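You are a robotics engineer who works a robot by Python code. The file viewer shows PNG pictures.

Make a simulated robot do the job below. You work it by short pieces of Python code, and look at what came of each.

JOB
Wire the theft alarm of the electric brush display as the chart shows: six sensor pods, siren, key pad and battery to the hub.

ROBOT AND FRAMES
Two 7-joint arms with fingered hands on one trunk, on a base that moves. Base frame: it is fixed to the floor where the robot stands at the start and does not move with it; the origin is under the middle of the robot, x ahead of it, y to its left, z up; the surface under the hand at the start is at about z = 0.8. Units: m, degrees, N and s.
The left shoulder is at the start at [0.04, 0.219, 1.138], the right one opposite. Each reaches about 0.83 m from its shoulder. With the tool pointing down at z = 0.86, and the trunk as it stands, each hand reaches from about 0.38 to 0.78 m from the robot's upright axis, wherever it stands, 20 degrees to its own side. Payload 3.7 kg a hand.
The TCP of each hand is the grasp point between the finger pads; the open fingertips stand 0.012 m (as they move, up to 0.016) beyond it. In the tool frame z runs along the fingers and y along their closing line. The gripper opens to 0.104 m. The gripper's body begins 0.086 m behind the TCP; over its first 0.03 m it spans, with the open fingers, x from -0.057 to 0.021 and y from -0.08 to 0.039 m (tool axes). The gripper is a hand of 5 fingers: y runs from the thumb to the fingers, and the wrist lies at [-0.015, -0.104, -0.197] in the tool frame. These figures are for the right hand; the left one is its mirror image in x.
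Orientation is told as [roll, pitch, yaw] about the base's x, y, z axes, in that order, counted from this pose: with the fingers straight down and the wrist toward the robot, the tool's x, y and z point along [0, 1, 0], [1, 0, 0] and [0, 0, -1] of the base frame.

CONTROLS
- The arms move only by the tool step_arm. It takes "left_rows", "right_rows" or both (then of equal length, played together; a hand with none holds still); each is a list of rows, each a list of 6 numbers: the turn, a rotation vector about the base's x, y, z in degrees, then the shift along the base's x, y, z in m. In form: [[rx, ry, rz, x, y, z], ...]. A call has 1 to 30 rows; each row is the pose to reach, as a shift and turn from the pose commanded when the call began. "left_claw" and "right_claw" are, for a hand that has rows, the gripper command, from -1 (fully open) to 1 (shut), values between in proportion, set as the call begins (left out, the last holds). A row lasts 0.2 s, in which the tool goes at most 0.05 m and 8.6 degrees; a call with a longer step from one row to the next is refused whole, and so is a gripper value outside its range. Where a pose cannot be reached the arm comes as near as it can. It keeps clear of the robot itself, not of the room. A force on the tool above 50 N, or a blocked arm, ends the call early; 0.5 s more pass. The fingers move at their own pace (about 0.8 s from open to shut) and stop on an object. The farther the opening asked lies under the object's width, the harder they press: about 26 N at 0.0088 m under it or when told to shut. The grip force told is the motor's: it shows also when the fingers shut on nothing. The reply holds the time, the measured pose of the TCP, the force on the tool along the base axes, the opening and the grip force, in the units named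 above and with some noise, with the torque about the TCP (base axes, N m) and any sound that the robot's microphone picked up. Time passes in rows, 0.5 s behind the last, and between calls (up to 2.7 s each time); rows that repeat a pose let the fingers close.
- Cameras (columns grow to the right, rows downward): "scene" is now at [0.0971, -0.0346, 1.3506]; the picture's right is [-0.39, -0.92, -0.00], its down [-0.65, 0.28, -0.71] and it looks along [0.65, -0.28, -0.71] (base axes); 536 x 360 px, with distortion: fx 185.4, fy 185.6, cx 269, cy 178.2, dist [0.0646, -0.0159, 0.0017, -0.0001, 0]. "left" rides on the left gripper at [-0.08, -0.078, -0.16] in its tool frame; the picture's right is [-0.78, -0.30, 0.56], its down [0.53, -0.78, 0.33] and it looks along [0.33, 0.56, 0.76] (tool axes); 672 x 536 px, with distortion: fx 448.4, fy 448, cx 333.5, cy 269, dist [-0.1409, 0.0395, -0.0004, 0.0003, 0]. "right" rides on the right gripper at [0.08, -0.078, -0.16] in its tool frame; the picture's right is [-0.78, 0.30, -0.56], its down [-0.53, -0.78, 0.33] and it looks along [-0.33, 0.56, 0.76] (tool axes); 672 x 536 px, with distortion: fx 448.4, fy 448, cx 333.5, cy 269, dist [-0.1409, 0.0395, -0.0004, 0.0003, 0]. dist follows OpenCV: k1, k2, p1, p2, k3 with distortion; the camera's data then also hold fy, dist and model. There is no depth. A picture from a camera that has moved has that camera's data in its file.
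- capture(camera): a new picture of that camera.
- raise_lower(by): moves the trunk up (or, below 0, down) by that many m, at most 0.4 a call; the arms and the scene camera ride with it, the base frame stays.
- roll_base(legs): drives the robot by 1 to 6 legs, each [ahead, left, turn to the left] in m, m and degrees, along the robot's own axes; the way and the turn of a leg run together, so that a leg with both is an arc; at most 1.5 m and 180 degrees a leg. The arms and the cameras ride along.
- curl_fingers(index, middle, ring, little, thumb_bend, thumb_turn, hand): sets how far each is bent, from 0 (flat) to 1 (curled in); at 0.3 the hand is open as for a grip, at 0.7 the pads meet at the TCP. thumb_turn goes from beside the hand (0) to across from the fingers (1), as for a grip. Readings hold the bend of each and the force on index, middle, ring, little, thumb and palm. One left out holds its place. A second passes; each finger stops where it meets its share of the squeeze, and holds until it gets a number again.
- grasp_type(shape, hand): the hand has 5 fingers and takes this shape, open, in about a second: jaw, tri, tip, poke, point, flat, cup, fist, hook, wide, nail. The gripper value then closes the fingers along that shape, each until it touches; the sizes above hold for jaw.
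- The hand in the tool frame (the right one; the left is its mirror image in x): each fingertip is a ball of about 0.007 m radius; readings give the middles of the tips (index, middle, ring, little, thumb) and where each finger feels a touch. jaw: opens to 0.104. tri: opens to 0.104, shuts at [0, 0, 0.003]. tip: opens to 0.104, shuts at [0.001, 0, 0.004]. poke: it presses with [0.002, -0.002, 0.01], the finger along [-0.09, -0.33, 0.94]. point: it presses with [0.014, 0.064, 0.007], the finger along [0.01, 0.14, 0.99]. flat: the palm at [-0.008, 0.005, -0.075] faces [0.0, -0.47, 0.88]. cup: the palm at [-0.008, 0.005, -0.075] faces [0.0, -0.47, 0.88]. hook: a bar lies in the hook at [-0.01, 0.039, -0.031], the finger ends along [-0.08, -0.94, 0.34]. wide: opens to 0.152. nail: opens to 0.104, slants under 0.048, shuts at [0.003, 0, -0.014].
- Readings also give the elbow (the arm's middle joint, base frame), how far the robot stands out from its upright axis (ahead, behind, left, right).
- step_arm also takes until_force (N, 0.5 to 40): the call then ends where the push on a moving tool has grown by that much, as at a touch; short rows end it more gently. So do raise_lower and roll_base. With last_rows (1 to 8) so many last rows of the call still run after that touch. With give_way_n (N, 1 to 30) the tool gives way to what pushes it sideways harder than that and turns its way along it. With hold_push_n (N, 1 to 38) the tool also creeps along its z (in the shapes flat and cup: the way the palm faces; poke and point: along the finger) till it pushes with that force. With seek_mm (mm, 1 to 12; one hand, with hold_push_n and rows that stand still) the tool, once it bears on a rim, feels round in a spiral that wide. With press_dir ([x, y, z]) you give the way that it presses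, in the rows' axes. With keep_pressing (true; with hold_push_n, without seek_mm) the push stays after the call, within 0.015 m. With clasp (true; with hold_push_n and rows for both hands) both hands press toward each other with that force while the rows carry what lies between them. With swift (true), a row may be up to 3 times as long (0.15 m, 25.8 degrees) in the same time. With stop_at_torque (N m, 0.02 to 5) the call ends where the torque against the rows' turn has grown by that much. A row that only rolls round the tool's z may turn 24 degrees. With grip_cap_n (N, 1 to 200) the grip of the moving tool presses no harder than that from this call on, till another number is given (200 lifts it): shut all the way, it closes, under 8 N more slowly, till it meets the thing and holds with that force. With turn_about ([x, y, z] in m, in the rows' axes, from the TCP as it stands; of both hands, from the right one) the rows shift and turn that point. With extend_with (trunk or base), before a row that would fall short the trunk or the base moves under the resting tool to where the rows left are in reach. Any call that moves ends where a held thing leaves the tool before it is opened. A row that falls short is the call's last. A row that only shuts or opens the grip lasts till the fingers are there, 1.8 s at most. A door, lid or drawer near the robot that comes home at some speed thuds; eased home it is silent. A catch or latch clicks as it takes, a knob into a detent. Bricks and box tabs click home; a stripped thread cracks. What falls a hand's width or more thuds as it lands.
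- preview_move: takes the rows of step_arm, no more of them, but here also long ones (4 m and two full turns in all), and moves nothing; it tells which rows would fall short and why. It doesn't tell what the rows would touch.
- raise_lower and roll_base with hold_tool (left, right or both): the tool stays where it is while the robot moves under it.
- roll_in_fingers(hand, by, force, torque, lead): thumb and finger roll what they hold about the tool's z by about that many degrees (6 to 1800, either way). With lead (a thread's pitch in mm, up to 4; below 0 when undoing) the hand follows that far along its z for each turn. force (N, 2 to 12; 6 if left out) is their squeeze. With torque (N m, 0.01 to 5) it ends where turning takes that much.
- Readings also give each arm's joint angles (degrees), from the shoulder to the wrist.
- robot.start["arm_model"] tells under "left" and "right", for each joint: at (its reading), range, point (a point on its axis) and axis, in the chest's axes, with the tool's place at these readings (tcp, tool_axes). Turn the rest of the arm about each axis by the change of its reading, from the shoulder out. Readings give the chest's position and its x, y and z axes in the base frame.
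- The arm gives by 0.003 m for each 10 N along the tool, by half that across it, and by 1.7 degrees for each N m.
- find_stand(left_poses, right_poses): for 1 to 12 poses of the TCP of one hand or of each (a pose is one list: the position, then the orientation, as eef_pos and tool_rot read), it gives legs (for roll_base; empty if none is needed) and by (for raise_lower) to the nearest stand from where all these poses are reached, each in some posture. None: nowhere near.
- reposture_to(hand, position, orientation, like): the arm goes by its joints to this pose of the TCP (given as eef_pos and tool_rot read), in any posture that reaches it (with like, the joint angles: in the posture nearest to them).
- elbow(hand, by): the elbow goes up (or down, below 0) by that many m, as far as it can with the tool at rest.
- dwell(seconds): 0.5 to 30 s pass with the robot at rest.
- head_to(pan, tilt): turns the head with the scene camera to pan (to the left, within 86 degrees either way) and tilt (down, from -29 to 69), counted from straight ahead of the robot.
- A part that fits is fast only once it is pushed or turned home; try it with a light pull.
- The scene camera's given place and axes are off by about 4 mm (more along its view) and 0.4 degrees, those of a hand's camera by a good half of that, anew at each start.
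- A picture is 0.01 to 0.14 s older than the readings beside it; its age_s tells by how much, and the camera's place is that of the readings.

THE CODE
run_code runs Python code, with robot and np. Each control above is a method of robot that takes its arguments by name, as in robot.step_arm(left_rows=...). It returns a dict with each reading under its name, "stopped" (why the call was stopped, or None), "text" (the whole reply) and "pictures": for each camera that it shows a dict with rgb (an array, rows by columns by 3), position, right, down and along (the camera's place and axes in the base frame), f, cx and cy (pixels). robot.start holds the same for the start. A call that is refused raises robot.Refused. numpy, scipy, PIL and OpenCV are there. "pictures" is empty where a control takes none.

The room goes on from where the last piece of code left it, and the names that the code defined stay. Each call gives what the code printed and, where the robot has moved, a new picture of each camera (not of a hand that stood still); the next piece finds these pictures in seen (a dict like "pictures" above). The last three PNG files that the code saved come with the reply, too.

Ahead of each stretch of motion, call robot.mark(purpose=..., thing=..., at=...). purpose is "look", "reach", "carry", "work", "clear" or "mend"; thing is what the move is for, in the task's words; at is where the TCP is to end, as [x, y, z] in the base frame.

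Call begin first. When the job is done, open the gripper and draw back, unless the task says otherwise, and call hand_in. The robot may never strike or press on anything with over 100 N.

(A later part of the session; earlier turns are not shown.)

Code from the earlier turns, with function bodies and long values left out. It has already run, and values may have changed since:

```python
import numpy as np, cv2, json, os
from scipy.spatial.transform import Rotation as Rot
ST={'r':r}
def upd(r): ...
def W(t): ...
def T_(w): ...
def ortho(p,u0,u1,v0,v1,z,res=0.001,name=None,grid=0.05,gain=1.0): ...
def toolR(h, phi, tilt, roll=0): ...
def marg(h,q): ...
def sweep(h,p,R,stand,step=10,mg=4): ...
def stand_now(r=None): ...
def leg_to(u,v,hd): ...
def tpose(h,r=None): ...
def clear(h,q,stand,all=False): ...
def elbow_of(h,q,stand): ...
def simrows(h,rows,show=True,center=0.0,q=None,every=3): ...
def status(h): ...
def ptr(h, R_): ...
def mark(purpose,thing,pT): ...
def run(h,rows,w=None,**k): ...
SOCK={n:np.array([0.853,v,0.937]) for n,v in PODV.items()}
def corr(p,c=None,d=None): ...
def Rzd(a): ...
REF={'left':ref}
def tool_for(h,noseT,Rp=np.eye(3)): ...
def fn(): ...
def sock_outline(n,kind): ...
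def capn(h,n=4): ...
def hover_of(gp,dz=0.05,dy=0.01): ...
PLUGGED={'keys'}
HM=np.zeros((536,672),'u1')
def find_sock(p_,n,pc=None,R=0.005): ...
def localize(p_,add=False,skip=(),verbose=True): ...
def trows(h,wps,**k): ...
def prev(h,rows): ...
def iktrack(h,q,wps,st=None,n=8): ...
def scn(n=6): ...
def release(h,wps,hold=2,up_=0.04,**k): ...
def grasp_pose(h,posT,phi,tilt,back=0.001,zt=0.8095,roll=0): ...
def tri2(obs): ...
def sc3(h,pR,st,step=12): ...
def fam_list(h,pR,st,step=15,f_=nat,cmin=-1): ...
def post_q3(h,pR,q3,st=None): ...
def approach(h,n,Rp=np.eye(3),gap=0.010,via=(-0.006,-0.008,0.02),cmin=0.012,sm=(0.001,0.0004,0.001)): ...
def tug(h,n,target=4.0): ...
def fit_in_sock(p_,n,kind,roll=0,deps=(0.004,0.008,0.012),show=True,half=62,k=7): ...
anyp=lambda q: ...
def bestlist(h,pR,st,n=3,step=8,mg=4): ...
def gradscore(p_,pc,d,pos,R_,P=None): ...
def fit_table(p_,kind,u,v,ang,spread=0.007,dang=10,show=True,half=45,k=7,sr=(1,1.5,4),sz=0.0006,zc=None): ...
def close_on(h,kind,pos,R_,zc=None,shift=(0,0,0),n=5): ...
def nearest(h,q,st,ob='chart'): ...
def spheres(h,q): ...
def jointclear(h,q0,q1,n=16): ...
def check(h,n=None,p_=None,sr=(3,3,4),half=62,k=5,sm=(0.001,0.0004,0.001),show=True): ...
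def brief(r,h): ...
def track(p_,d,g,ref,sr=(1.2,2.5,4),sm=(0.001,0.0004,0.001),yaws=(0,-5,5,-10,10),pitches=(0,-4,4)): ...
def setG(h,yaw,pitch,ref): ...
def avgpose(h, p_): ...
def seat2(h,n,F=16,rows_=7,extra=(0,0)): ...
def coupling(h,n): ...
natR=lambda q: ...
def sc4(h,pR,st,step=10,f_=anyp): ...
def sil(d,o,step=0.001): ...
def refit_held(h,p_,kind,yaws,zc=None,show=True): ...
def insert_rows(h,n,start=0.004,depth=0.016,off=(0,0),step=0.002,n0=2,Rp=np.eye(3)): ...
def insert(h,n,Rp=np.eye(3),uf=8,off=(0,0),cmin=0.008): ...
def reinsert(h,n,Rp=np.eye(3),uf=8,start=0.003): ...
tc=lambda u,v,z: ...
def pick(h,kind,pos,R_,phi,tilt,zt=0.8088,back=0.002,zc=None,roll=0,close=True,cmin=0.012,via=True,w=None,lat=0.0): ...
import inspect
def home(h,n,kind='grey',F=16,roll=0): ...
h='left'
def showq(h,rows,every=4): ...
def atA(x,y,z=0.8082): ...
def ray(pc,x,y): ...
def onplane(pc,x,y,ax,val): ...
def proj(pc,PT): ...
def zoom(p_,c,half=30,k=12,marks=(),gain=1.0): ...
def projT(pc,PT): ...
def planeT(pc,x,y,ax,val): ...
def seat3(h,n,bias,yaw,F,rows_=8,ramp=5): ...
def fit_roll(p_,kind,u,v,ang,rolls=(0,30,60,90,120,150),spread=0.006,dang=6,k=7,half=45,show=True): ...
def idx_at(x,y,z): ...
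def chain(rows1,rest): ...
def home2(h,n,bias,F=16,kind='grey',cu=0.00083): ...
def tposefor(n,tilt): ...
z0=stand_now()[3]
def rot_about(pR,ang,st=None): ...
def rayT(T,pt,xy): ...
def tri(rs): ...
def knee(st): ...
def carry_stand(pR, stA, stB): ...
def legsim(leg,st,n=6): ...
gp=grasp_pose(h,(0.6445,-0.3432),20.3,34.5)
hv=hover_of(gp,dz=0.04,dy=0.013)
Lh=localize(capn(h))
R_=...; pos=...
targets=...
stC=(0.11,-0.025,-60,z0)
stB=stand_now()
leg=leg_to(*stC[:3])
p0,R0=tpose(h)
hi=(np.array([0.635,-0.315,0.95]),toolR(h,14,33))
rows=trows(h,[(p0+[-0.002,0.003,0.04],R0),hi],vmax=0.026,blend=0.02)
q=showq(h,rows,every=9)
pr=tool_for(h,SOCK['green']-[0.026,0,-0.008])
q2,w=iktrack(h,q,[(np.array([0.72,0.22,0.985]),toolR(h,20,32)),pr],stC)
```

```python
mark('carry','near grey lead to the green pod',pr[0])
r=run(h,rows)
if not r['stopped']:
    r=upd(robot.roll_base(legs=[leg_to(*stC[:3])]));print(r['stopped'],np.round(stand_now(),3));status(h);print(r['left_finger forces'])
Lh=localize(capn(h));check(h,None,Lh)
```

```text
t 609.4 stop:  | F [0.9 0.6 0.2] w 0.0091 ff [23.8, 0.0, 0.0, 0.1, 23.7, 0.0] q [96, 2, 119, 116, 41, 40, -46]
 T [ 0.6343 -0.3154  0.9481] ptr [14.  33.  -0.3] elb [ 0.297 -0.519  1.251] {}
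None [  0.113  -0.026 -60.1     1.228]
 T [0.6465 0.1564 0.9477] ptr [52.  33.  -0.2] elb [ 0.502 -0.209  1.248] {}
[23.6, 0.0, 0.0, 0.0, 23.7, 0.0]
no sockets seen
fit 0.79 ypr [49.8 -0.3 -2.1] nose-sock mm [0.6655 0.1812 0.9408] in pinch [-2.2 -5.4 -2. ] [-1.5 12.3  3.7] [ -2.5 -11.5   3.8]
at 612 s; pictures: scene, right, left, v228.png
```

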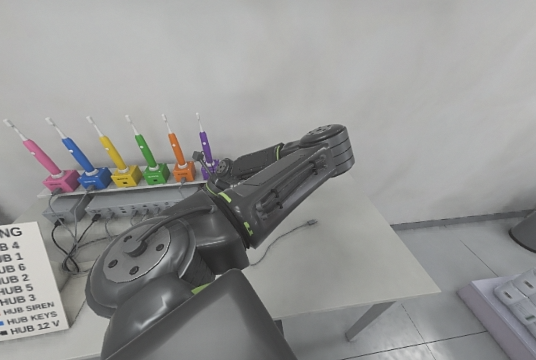

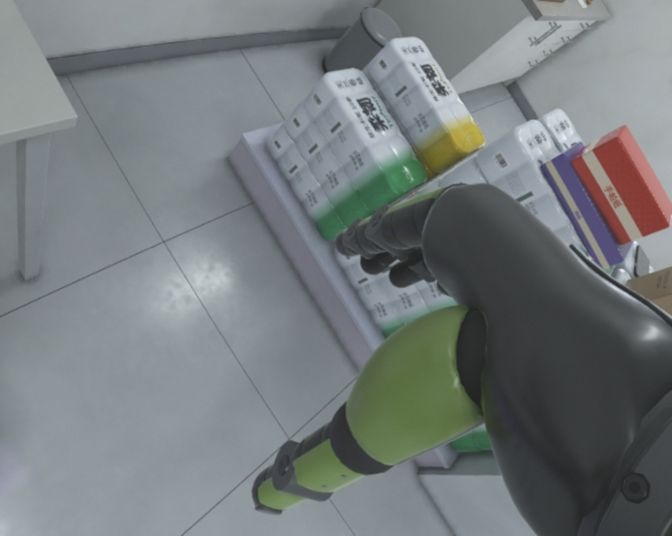

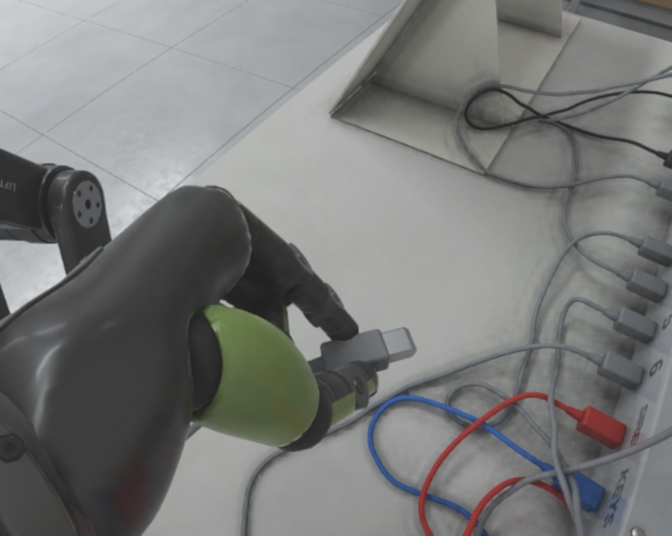

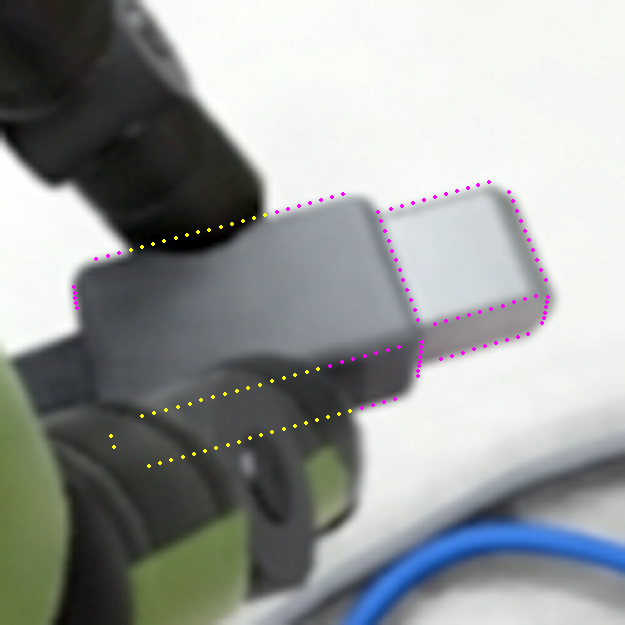

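```python
pr=tool_for(h,SOCK['green']-[0.024,0,-0.006]);print(pr[0].round(3),ptr(h,pr[1]))
rows=trows(h,[(np.array([0.715,0.285,0.962]),toolR(h,22,33)),pr],vmax=0.026,wmax=6.5,blend=0.04);q=showq(h,rows,every=9)
run(h,rows)
Lh=localize(capn(h),add=True);check(h,'green',Lh)
```

```text
[0.803 0.322 0.948] [ 2.1426 33.4522  1.8229]
0 [0.649 0.162 0.948] [ 96.   3. 119. 117.  41.  38. -48.] 0.0 elb [ 0.51 -0.21  1.25] {}
9 [0.781 0.311 0.952] [121.  45. 116. 107.  18. -16. -88.] 0.0 elb [0.62 0.01 1.33] {}
11 [0.803 0.321 0.948] [123.  49. 115. 102.  14. -18. -90.] 0.0 elb [0.62 0.03 1.33] {}
(0.059, 'pod_green') every row is in reach
 t 615.5 stop:  | F [ 0.4 -0.7 -0.3] w 0.0091 ff [23.7, 0.2, 0.0, 0.0, 23.8, 0.1] q [123, 49, 115, 102, 13, -17, -90]
 T [0.8041 0.3206 0.9503] ptr [ 2.1 33.2  1.5] elb [0.623 0.03  1.327] {}
loc [ 0.5 -0.1 -0.7] [-0.04  0.   -0.04] {'yellow': 0.3, 'green': 0.2}
fit 0.75 ypr [0.6 0.7 1.4] nose-sock mm [-21.9  -2.8   7.5] in pinch [-1.6 -4.6 -0.3] [-1.6 12.9  2.9] [ -1.5 -11.5   3.9]
at 616 s; pictures: scene, left, v229.png
```

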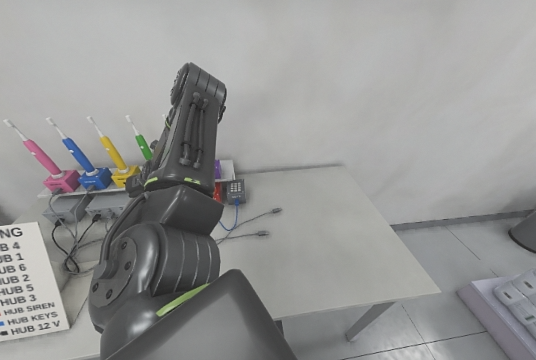

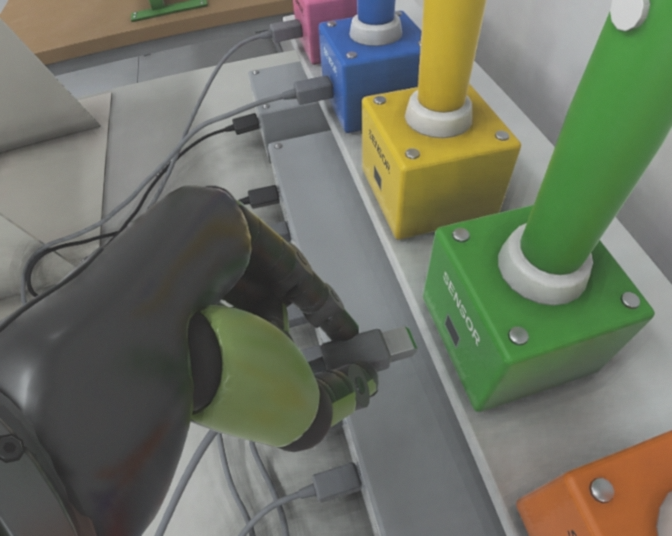

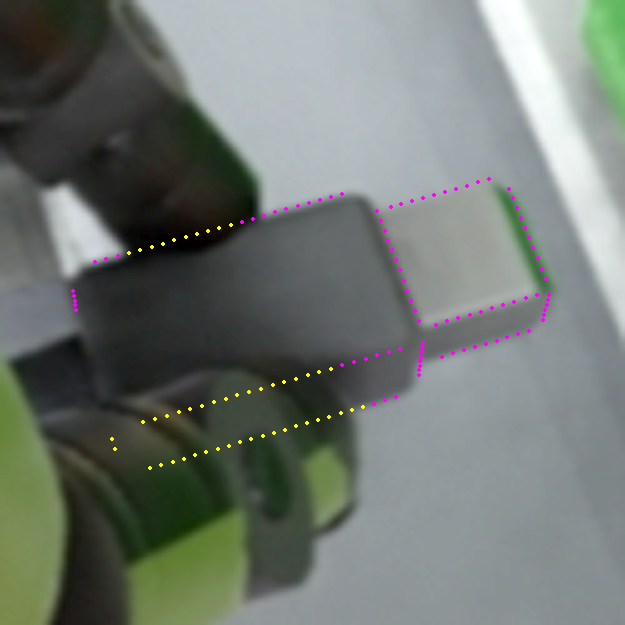

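```python
REF[h]=np.array([-0.0017,0,0.0046]);check(h,'green',Lh,show=False)
Lh=approach(h,'green',gap=0.009,via=None)
pr=tool_for(h,SOCK['green']+[0.014,0,0]);q2,_=iktrack(h,np.array(ST['r']['left_joint angles']),[pr]);print(clear(h,q2,stand_now(),True))
```

```text
fit 0.74 ypr [0.5 1.1 1.4] nose-sock mm [-21.9  -2.7   7.4] in pinch [-1.8 -4.1 -0.3] [-1.7 12.7  3.2] [ -1.5 -11.7   4.2]
sim [124.  51. 115.  98.  12. -14. -91.] (0.044, 'pod_green') end [121.  51. 117.  92.  14.  -9. -91.] {'pod_green': 0.021, 'br_green': 0.04, 'pod_orange': 0.048, 'br_orange': 0.024}
 t 616.5 stop:  | F [-0.8 -0.6  0. ] w 0.0091 ff [23.7, 0.1, 0.0, 0.0, 23.7, 0.1] q [124, 51, 115, 98, 12, -14, -90]
 T [0.8161 0.3249 0.9412] ptr [ 1.7 32.4  0.4] elb [0.625 0.041 1.324] {'pod_green': 0.046}
loc [ 0.1 -0.2 -1.8] [-0.05  0.02 -0.03] {'yellow': 0.4, 'green': 0.2}
fit 0.68 ypr [-0.9  1.2  0.3] nose-sock mm [-9.4  0.8  0.4] in pinch [-2.6 -3.2 -0.1] [-1.8 12.6  3.3] [ -1.2 -11.8   4.4]
{'pod_green': 0.02, 'br_green': 0.039, 'pod_orange': 0.047, 'br_orange': 0.02}
at 617 s; pictures: scene, left, v230.png
```

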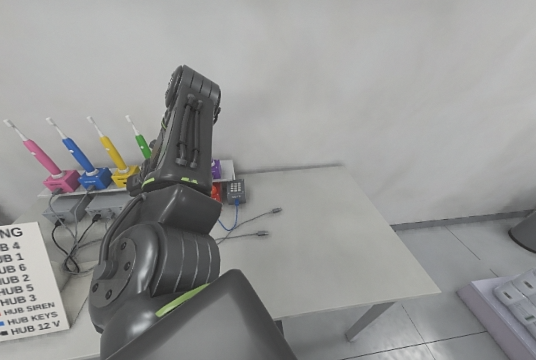

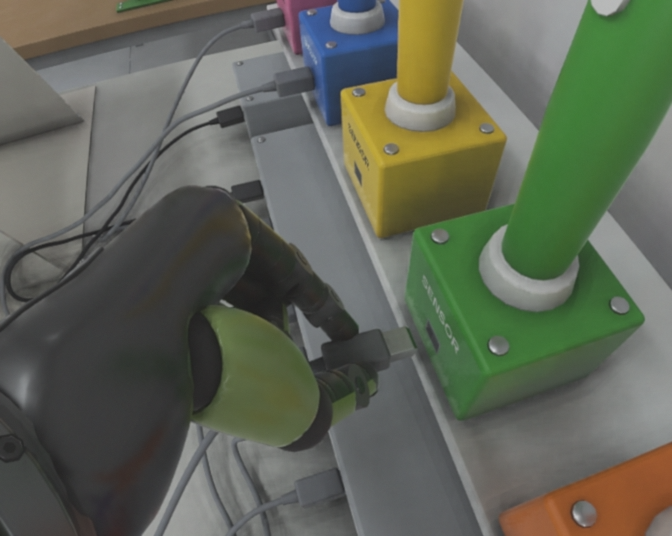

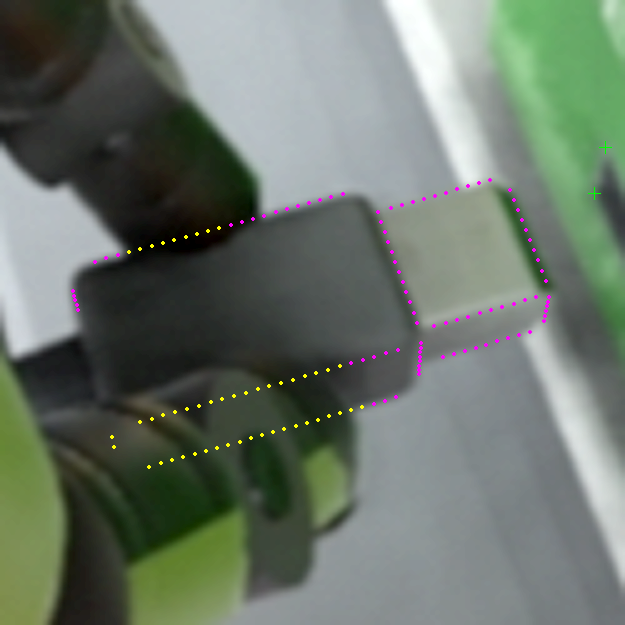

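```python
Lh=insert(h,'green',Rp=Rzd(-0.9)@Rot.from_euler('y',-1.2,degrees=True).as_matrix(),off=(-0.0008,0.0018))
```

```text
sim [121.  51. 117.  92.  13. -10. -90.] (0.021, 'pod_green') 12
 t 619.9 stop: stopped in row 12 (left hand): the force on the tool changed by as muc | F [-3.3 -0.3  0.7] w 0.0091 ff [24.5, 0.0, 0.0, 0.0, 24.5, 0.0] q [122, 51, 116, 93, 12, -10, -90]
 T [0.8349 0.3238 0.9433] ptr [ 2.  32.  -0.1] elb [0.629 0.038 1.319] {'pod_green': 0.026, 'br_green': 0.044, 'br_orange': 0.029}
fit 0.52 ypr [-1.5  0.1 -0.5] nose-sock mm [7.2 0.7 0.4] in pinch [-3.5 -4.1 -0.6] [-1.4 12.3  4. ] [ -2.6 -12.6   4.3]
at 620 s; pictures: scene, left, v231.png
```

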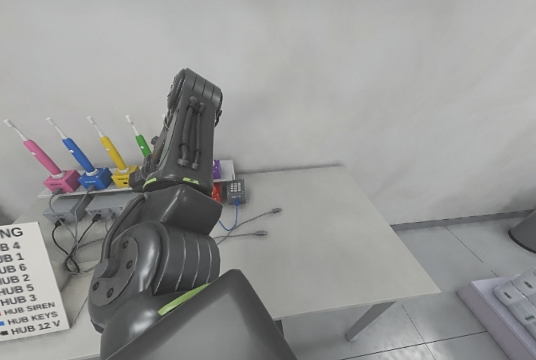

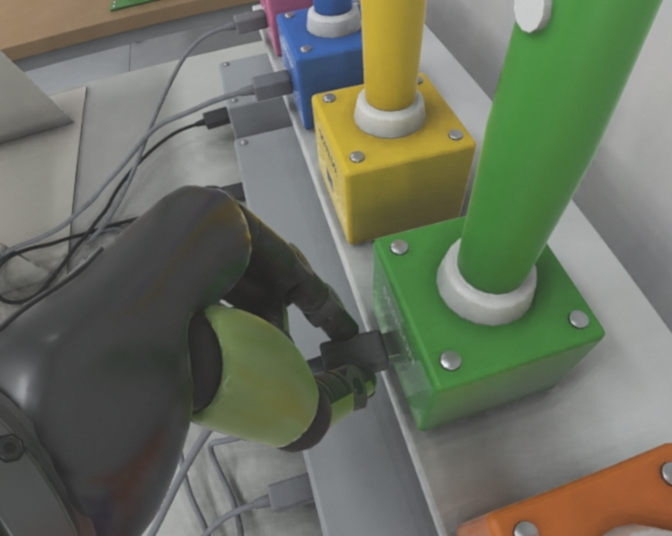

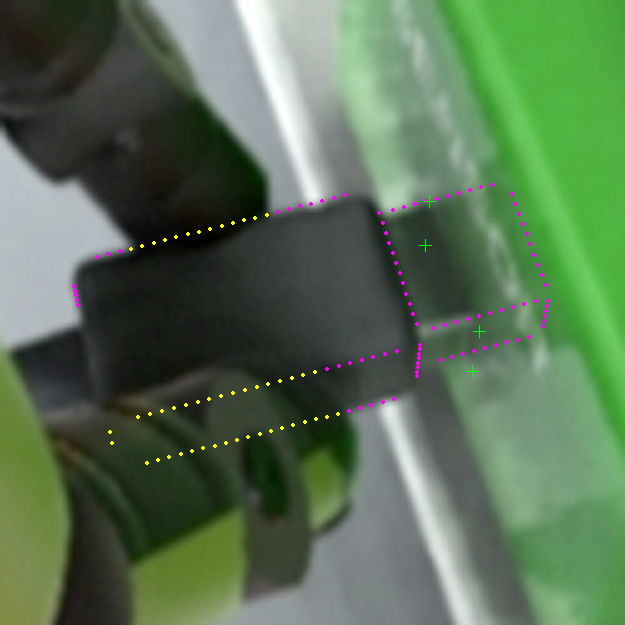

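```python
Lh=home2(h,'green',(0,-0.006,-0.0015),cu=0.00088)
S=scn(10);ortho(S,0.50,0.85,-0.28,0.08,0.805,0.0004,fn(),grid=0.02)
```

```text
t 621.6 stop:  | F [-14.8   4.3   3.8] w 0.0093 ff [28.2, 0.0, 0.1, 0.0, 23.4, 0.0] q [119, 51, 117, 92, 13, -8, -89]
   > heard: snap
 T [0.8391 0.3206 0.9426] ptr [ 2.2 31.8  0.1] elb [0.629 0.033 1.314] {'pod_green': 0.023, 'br_green': 0.042, 'pod_orange': 0.048, 'br_orange': 0.024}
meanF [-12.1108   3.959    3.68  ] M [0.0208 0.037  0.1   ]
 t 623.1 stop:  | F [ 2.4 -0.9  0.9] w 0.0091 ff [23.3, 0.0, 0.0, 0.0, 23.8, 0.1] q [122, 51, 116, 94, 12, -11, -90]
 T [0.8351 0.3211 0.9428] ptr [ 1.3 32.3  0. ] elb [0.63  0.041 1.322] {'pod_green': 0.024, 'br_green': 0.043, 'pod_orange': 0.049, 'br_orange': 0.028}
tug [-0.0156  0.0066  0.0017] [ 2.3 -0.6  0.5]
 t 624.2 stop:  | F [ 4.9 -1.1 -1.3] w 0.0091 ff [23.3, 0.0, 0.0, 0.1, 23.6, 0.0] q [122, 51, 116, 94, 11, -11, -90]
 T [0.8349 0.3212 0.9426] ptr [ 1.2 32.4  0.1] elb [0.628 0.044 1.321] {'pod_green': 0.024, 'br_green': 0.043, 'br_orange': 0.029}
tug2 [-0.0015  0.0005  0.    ] [ 5.4 -0.6 -0.1]
loc [-0.3 -0.4 -0.5] [-0.03  0.02  0.01] {'yellow': 0.1}
insock 0.48 ypr [ 3.3 -0.5 -0.7] nose-sock [11.7 -0.2 -0.4] gap mm 0.3
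at 624 s; pictures: scene, v232.png, v233.png
```

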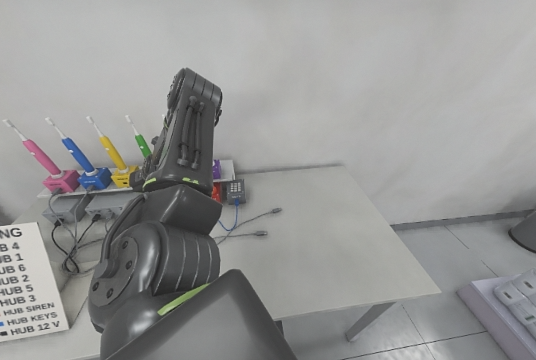

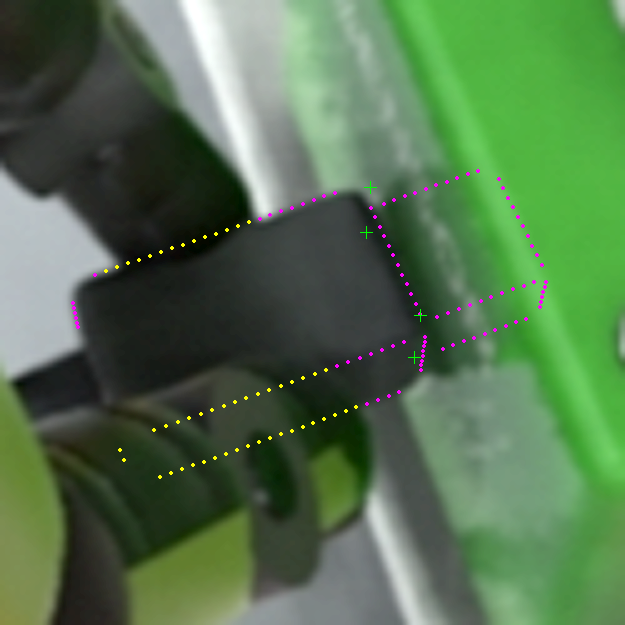

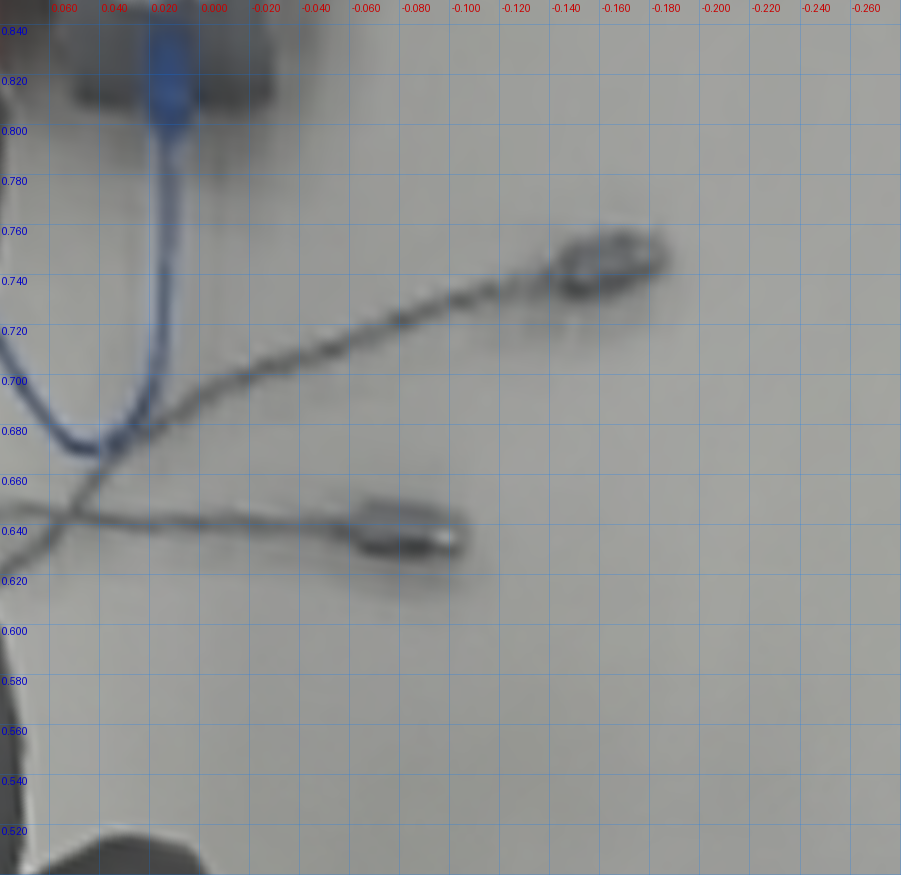

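```python
PLUGGED.add('green')
gp=grasp_pose(h,(0.632,-0.079),-95,28);hv=hover_of(gp,dz=0.045,dy=0.014);print(hv[0].round(3))
for pr in (hv,gp):
  print('--')
  for q in sweep(h,*pr,stand_now(),10,mg=2):
    if q[5]<0 and q[2]>50 and q[0]>20:print('  ',q.round().astype(int),elbow_of(h,q,stand_now()).round(2),marg(h,q).round())
wps=[(np.array([0.775,0.28,0.99]),toolR(h,0,28)),(np.array([0.735,0.12,0.985]),toolR(h,-8,24)),(np.array([0.70,-0.03,0.92]),toolR(h,-50,24)),hv]
rows=release(h,wps,vmax=0.036,wmax=8,blend=0.04,up_=0.04);print(len(rows))
q=showq(h,rows,every=3)
```

```text
[ 0.62  -0.054  0.852]
--
   [  86   11  142  131  -17  -92 -101] [ 0.54 -0.18  1.19] 5.0
   [ 80   4 138 131 -13 -94 -92] [ 0.51 -0.2   1.16] 9.0
   [ 74  -2 134 131  -8 -96 -83] [ 0.48 -0.21  1.13] 13.0
   [ 67  -8 128 131  -4 -97 -74] [ 0.44 -0.21  1.1 ] 13.0
   [ 60 -13 122 131   1 -97 -64] [ 0.41 -0.21  1.06] 10.0
   [ 52 -17 115 131   5 -97 -55] [ 0.38 -0.19  1.03] 6.0
   [ 43 -20 108 131  10 -96 -45] [ 0.35 -0.17  1.  ] 3.0
--
   [ 77   2 142 123  -8 -87 -91] [ 0.5  -0.2   1.14] 5.0
   [ 72  -5 136 123  -4 -88 -82] [ 0.46 -0.21  1.12] 11.0
   [ 66 -10 130 123   0 -88 -73] [ 0.43 -0.21  1.09] 13.0
   [ 59 -15 123 123   3 -88 -64] [ 0.4  -0.21  1.06] 8.0
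   [ 51 -20 115 123   7 -87 -55] [ 0.36 -0.19  1.03] 3.0
sim [  89.   15.  145.  132.  -18.  -91. -107.] (0.027, 'pod_green') 23
23
0 [0.835 0.321 0.943] [122.  51. 116.  95.  12. -12. -89.] 0.0 elb [0.63 0.04 1.32] {'pod_green': 0.027, 'br_green': 0.046, 'br_orange': 0.031}
3 [0.821 0.317 0.972] [129.  47. 110. 100.   9. -12. -90.] 0.0 elb [0.62 0.04 1.35] {'pod_green': 0.048, 'br_orange': 0.043}
6 [0.763 0.241 0.989] [130.  33. 113. 118.   9. -13. -90.] 0.0 elb [ 0.59 -0.03  1.39] {}
9 [0.738 0.141 0.985] [124.  17. 123. 126.  15. -11. -88.] 0.0 elb [ 0.55 -0.11  1.39] {}
12 [0.717 0.053 0.956] [121.  11. 134. 133.  12. -26. -89.] 0.0 elb [ 0.52 -0.15  1.37] {}
15 [ 0.696 -0.023  0.92 ] [114.   8. 143. 134.   6. -43. -93.] 0.0 elb [ 0.52 -0.17  1.34] {}
18 [ 0.658 -0.042  0.886] [103.  13. 145. 136.  -7. -70. -99.] 0.0 elb [ 0.55 -0.17  1.28] {}
21 [ 0.621 -0.053  0.855] [  90.   15.  145.  132.  -17.  -89. -106.] 0.0 elb [ 0.56 -0.17  1.21] {}
22 [ 0.618 -0.054  0.852] [  89.   15.  145.  132.  -18.  -91. -107.] 0.0 elb [ 0.56 -0.16  1.2 ] {}
(0.027, 'pod_green') every row is in reach
at 624 s; pictures: scene
```

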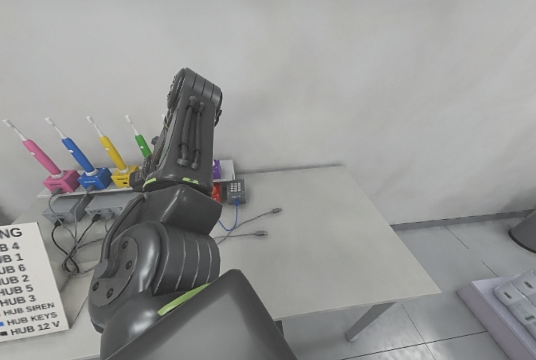

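```python
mark('reach','other plug of the grey lead in the green pod',gp[0])
run(h,rows,w=0.028)
Lh=localize(capn(h))
pos,R_=fit_roll(Lh,'grey',0.632,-0.079,-95,rolls=(0,90),spread=0.008,dang=9,k=6)
```

```text
t 631.6 stop:  | F [-0.9  1.   0.2] w 0.0272 ff [0.0, 0.1, 0.1, 0.0, 0.0, 0.0] q [86, 12, 143, 132, -17, -92, -103]
 T [ 0.6154 -0.0524  0.8522] ptr [-94.7  27.6  -0.2] elb [ 0.542 -0.176  1.195] {}
no sockets seen
0 [ 0.6319 -0.0815  0.8072] [-92.9  -0.5   0.5] 4.08 0.66
90 [ 0.6298 -0.0812  0.8071] [-93.1   0.7  97.2] 3.54 0.55
at 632 s; pictures: scene, left, v234.png
```

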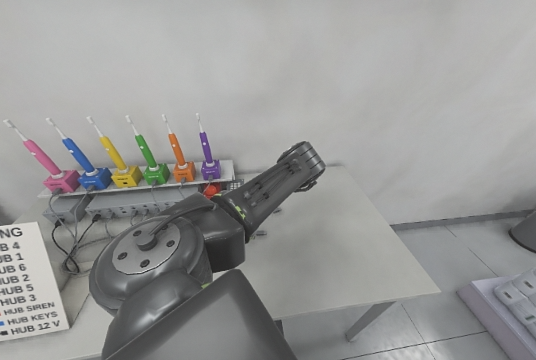

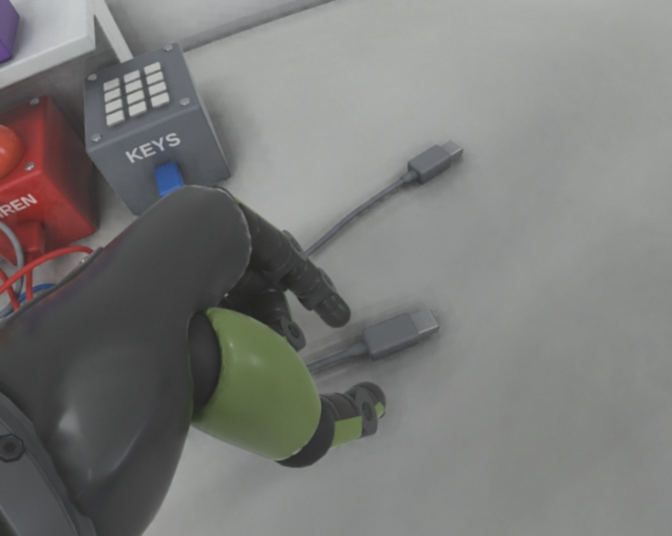

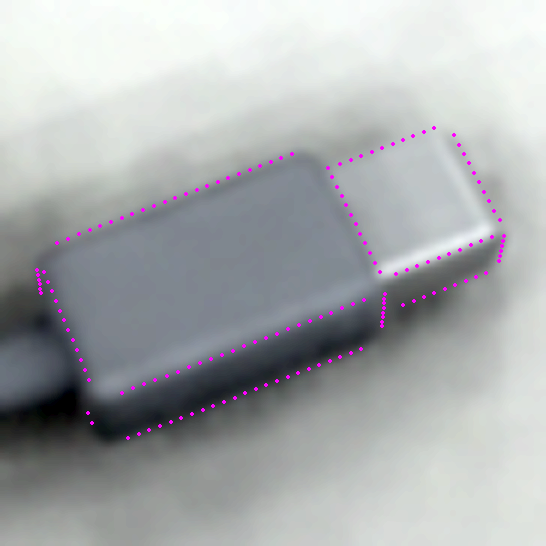

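```python
L7=Lh
pos,R_=fit_table(Lh,'grey',0.6322,-0.0815,-93,0.002,2.5,show=False)
pos,R_=pick(h,'grey',pos,R_,-93,28.5,back=0.002,w=0.028,zt=0.8084);print(REF[h])
```

```text
plug [ 0.6321 -0.0815  0.8065] [-92.6  -1.4   0.3] 4.05 0.65
sim [ 80.   6. 145. 123.  -9. -85. -95.] (0.035, 'table')
 t 634.7 stop: stopped in row 9 (left hand): the force on the tool changed by as much | F [ 0.1  0.4 -0.5] w 0.0272 ff [0.0, 0.0, 0.0, 0.1, 0.3, 0.1] q [82, 9, 147, 123, -10, -85, -99]
 T [ 0.633  -0.0771  0.8125] ptr [-93.   28.6   0.3] elb [ 0.526 -0.187  1.169] {'table': 0.037}
plug [ 0.6319 -0.0821  0.8061] [-94.2  -0.4  -0.1] 3.31 0.52
tips in plug [[-3.9, 21.1, 4.1], [-3.5, -21.5, 5.2]]
 t 636.7 stop:  | F [0.2 0.2 0.3] w 0.0091 ff [24.3, 0.0, 0.1, 0.0, 24.3, 0.0] q [82, 9, 147, 123, -10, -85, -99]
 T [ 0.6328 -0.0771  0.8125] ptr [-93.   28.6   0.3] elb [ 0.526 -0.187  1.169] {'table': 0.037}
held [ 0.6306 -0.0812  0.8069] [-94.3  -0.3   0.3] 0.43 ref [-2.1 -0.5  4.8] [-1.2 -0.9  0. ]
[-0.0021 -0.0005  0.0048]
at 637 s; pictures: scene, left, v235.png
```

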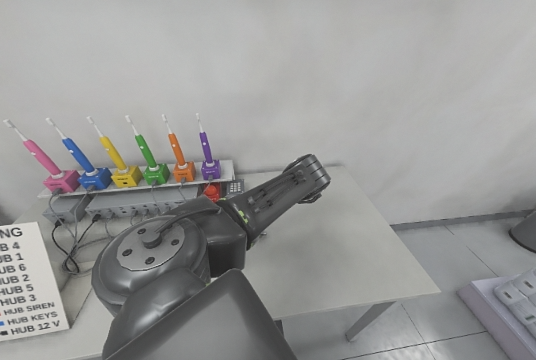

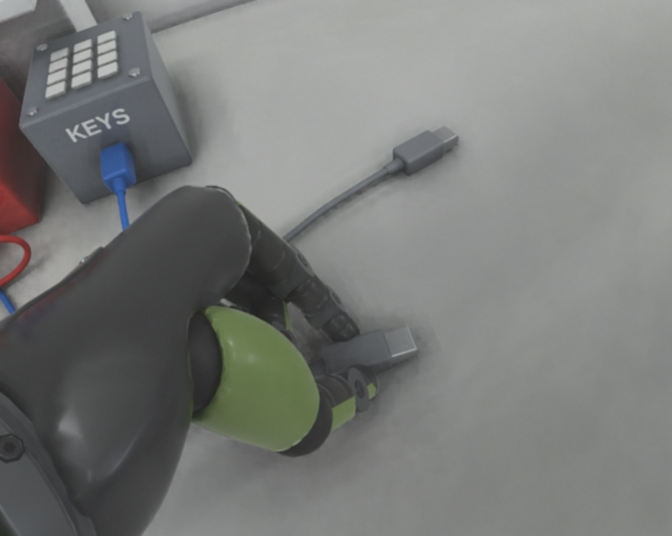

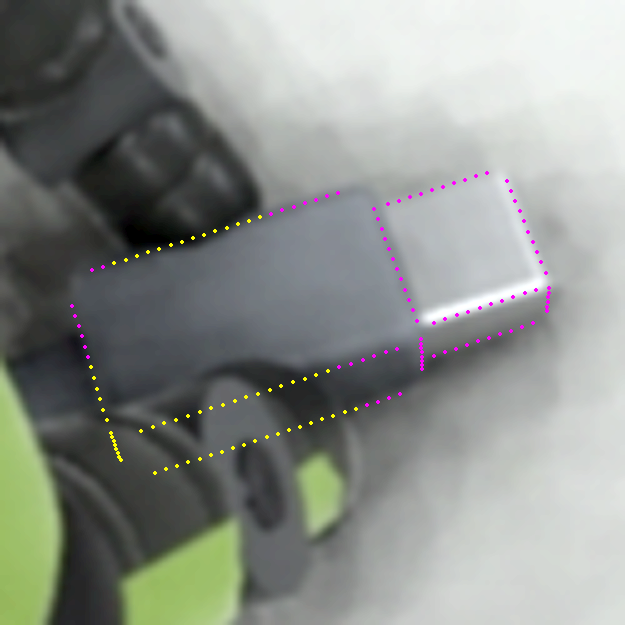

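```python
REF[h]=np.array([-0.0027,0,0.0036])
p0,R0=tpose(h)
end=(np.array([0.745,0.461,0.878]),toolR(h,0,27.5))
wps=[(p0+[0.012,0.006,0.05],Rzd(8)@R0),(np.array([0.70,-0.02,0.92]),toolR(h,-42,25)),(np.array([0.695,0.14,0.97]),toolR(h,4,25)),(np.array([0.69,0.33,0.975]),toolR(h,8,27)),(np.array([0.715,0.455,0.94]),toolR(h,2,27.5)),end]
rows=trows(h,wps,vmax=0.031,wmax=8,blend=0.04);print(len(rows))
q=showq(h,rows,every=4)
```

```text
27
0 [ 0.635 -0.076  0.82 ] [ 82.   6. 145. 124.  -8. -85. -95.] 0.0 elb [ 0.52 -0.19  1.17] {'table': 0.043}
4 [ 0.671 -0.046  0.889] [100.   4. 143. 134.  -2. -63. -85.] 0.0 elb [ 0.51 -0.2   1.27] {}
8 [0.699 0.012 0.929] [112.   3. 139. 133.  10. -32. -78.] 0.0 elb [ 0.5  -0.19  1.33] {}
12 [0.696 0.123 0.963] [117.  10. 128. 131.  16. -11. -74.] 0.0 elb [ 0.53 -0.16  1.36] {}
16 [0.692 0.246 0.971] [124.  31. 115. 128.   8. -18. -78.] 0.0 elb [ 0.59 -0.05  1.37] {}
20 [0.698 0.367 0.963] [137.  51.  98. 116.  -7. -23. -81.] 0.0 elb [0.61 0.07 1.36] {}
24 [0.732 0.458 0.904] [147.  71.  89.  91. -18. -22. -79.] 0.0 elb [0.61 0.17 1.3 ] {'chart': 0.045}
26 [0.745 0.461 0.877] [144.  76.  94.  85. -13. -20. -84.] 0.0 elb [0.61 0.18 1.27] {}
(0.041, 'chart') every row is in reach
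at 637 s; pictures: scene
```

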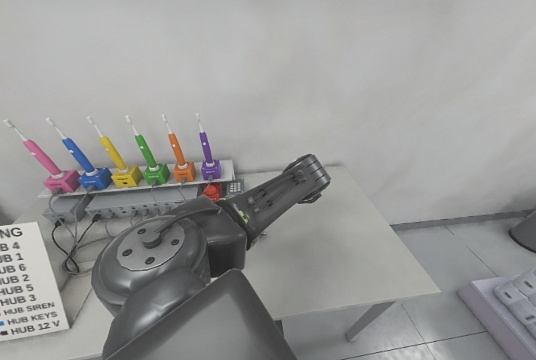

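```python
wps[3]=(np.array([0.70,0.32,0.975]),toolR(h,8,26));wps[4]=(np.array([0.738,0.452,0.94]),toolR(h,2,26.5))
rows=trows(h,wps,vmax=0.031,wmax=8,blend=0.04);q,w=simrows(h,rows,show=False);print(len(rows),w,prev(h,rows))
mark('carry','grey lead from the green pod to HUB 2',tool_for(h,SOCK['h2']-[0.01,0,0])[0])
run(h,rows)
Lh=localize(capn(h),add=True);check(h,'h2',Lh)
```

```text
27 (0.043, 'table') every row is in reach
 t 643.1 stop:  | F [ 0.3  0.6 -0.4] w 0.009 ff [24.6, 0.1, 0.0, 0.1, 24.6, 0.0] q [146, 76, 92, 85, -13, -20, -85]
 T [0.7431 0.461  0.8774] ptr [ 0.2 27.3 -0.3] elb [0.61  0.176 1.276] {}
no sockets seen
fit 0.62 ypr [-1.4 -1.1 -0.4] nose-sock mm [-27.9  -2.1  42.9] in pinch [-1.6 -0.4 -0.2] [-2.8 11.7  2.2] [ -3.2 -11.6   3.9]
at 643 s; pictures: scene, left, v236.png
```

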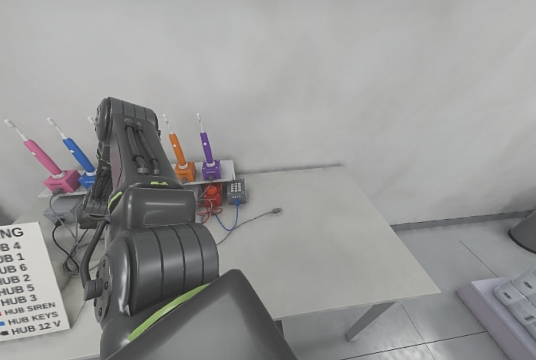

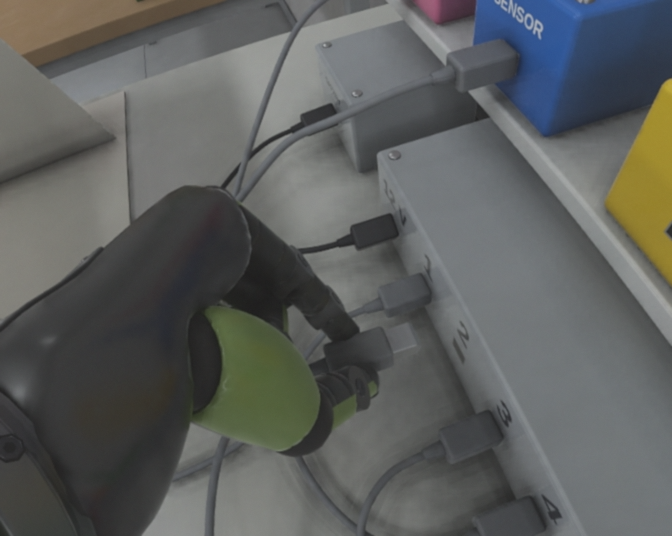

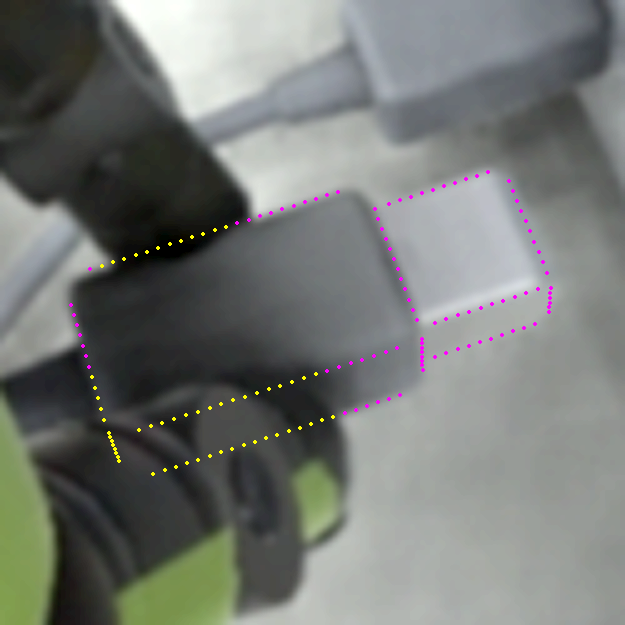

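```python
pc=corr(Lh);c=projT(pc,SOCK['h2']);zoom(Lh,c,30,12,[proj(pc,X)[0] for X in sock_outline('h2','grey')])
a0=proj(pc,W(SOCK['h2']))[0];print(a0,HM[int(a0[1]),int(a0[0])],T_(pc['position'])-SOCK['h2'])
src=inspect.getsource(find_sock).replace('c[iy,ix]<7','c[iy,ix]<3').replace('<0.13:','<0.09:');exec(src)
print(find_sock(Lh,'h2'))
```

```text
[460.8942 348.9999] 0 [-0.0612 -0.0765  0.2252]
None
at 643 s; pictures: v237.png
```

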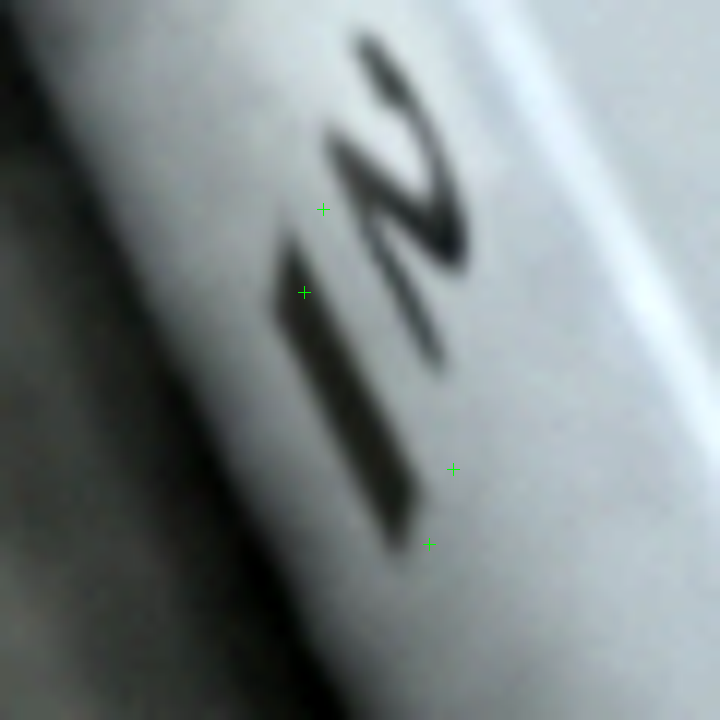

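```python
find_sock.__defaults__=(None,0.008)
Lh=localize(Lh);pc=corr(Lh);c=projT(pc,SOCK['h2']);print(c)
check(h,'h2',Lh,show=False)
for n in ('h1','h3'):fit_in_sock(Lh,n,'grey',0,deps=(0.012,),show=False)
REF[h]=np.array([-0.003,0,0.0032])
Lh=approach(h,'h2',gap=0.011,via=(-0.005,0,0.015))
pc=corr(Lh);c=projT(pc,SOCK['h2']);zoom(Lh,c-[10,0],36,10,[proj(pc,X)[0] for X in sock_outline('h2','grey')])
for n in ('h1','h3'):fit_in_sock(Lh,n,'grey',0,deps=(0.012,),show=False)
```

```text
loc [ 1.3 -0.1  0.2] [-0.02 -0.04 -0.02] {'h2': 0.1}
[458.1167 349.8307]
fit 0.62 ypr [-0.4 -1.7 -0.4] nose-sock mm [-26.4  -1.8  42.6] in pinch [-0.6 -1.1 -0.2] [-2.7 11.8  2.4] [ -3.4 -11.5   4.1]
insock 0.57 ypr [-0.9  2.3 -0.3] nose-sock [11.9 -1.4  2. ] gap mm 0.1
insock 0.5 ypr [ 2.  -4.3 -0.8] nose-sock [11.8 -0.1 -0.8] gap mm 0.2
sim [ 140.   83.  104.   77.    2.  -20. -100.] (0.047, 'row') end [ 137.   84.  108.   72.   10.  -15. -109.] {'row': 0.023}
 t 644.2 stop:  | F [-0.7  0.2 -0.4] w 0.009 ff [24.6, 0.0, 0.1, 0.0, 24.6, 0.1] q [140, 84, 104, 76, 2, -19, -100]
 T [0.7608 0.4656 0.833 ] ptr [ 0.6 29.2  0.2] elb [0.607 0.197 1.24 ] {'row': 0.045}
loc [-0.4  0.2 -0. ] [0.01 0.01 0.01] {'h2': 0.0}
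fit 0.66 ypr [ 0.2 -1.  -0.5] nose-sock mm [-8.6  3.  -2.3] in pinch [-0.5 -2.  -0.7] [-2.6 11.6  2.7] [ -3.5 -11.7   4.3]
insock 0.77 ypr [ 1.8 -1.8 -1.2] nose-sock [12.   0.1 -0.3] gap mm -0.0
insock 0.54 ypr [ 1.8 -2.9  0.3] nose-sock [12.   0.4 -0.1] gap mm -0.0
at 644 s; pictures: scene, left, v238.png, v239.png
```

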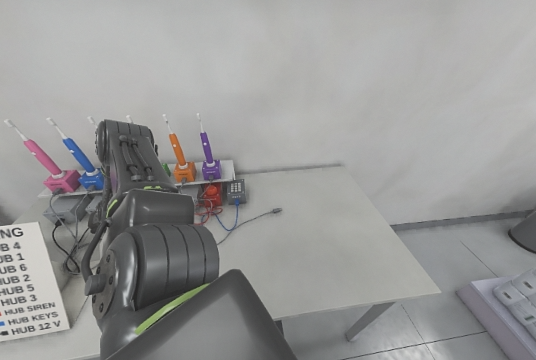

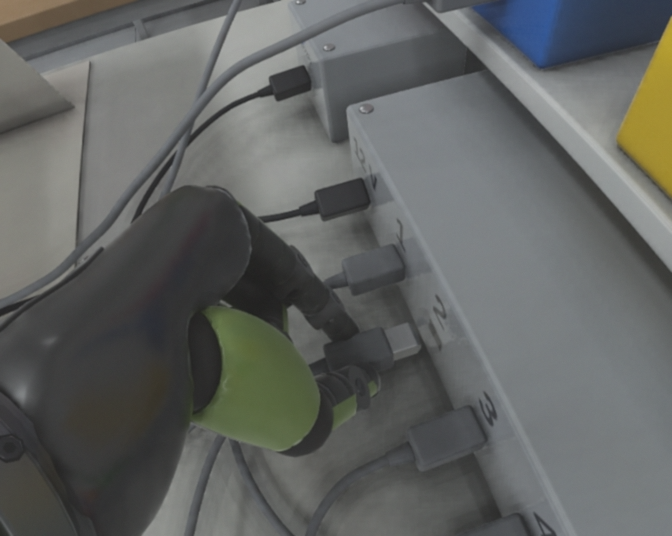

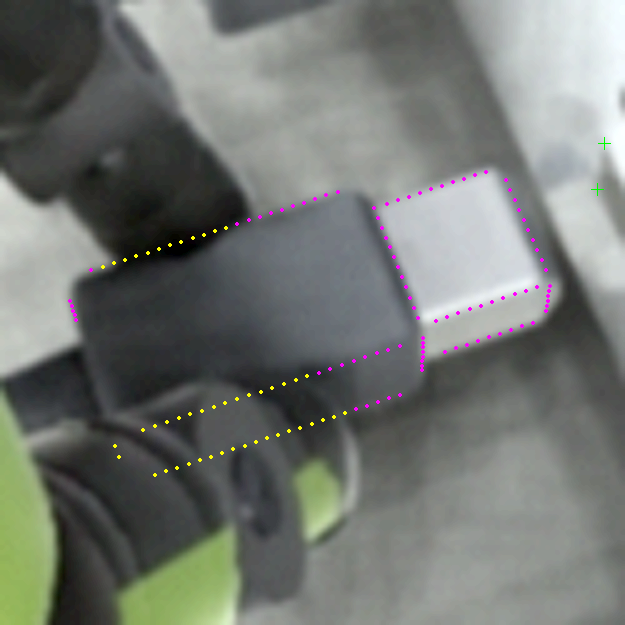

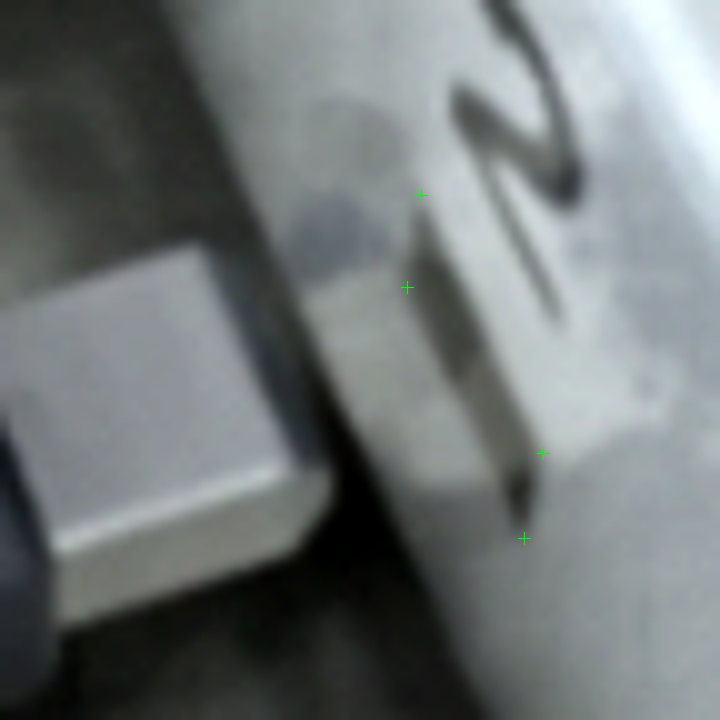

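```python
Lh=insert(h,'h2',off=(-0.0006,0.0014))
```

```text
sim [ 139.   84.  107.   73.    9.  -17. -108.] (0.024, 'row') 12
 t 646.7 stop: stopped in row 10 (left hand): the force on the tool changed by as muc | F [-2.1  1.6  0.3] w 0.0082 ff [24.6, 0.0, 0.0, 0.0, 24.1, 0.0] q [139, 83, 105, 76, 5, -19, -103]
 T [0.7715 0.4598 0.8384] ptr [ 0.6 30.   0.6] elb [0.605 0.194 1.242] {'row': 0.035}
fit 0.58 ypr [-9.4  0.5  1. ] nose-sock mm [-1.1 -6.9  4.3] in pinch [-10.1  -1.3   0.1] [-3.  11.7  2.2] [ -3.  -12.1   1.9]
at 647 s; pictures: scene, left, v240.png
```

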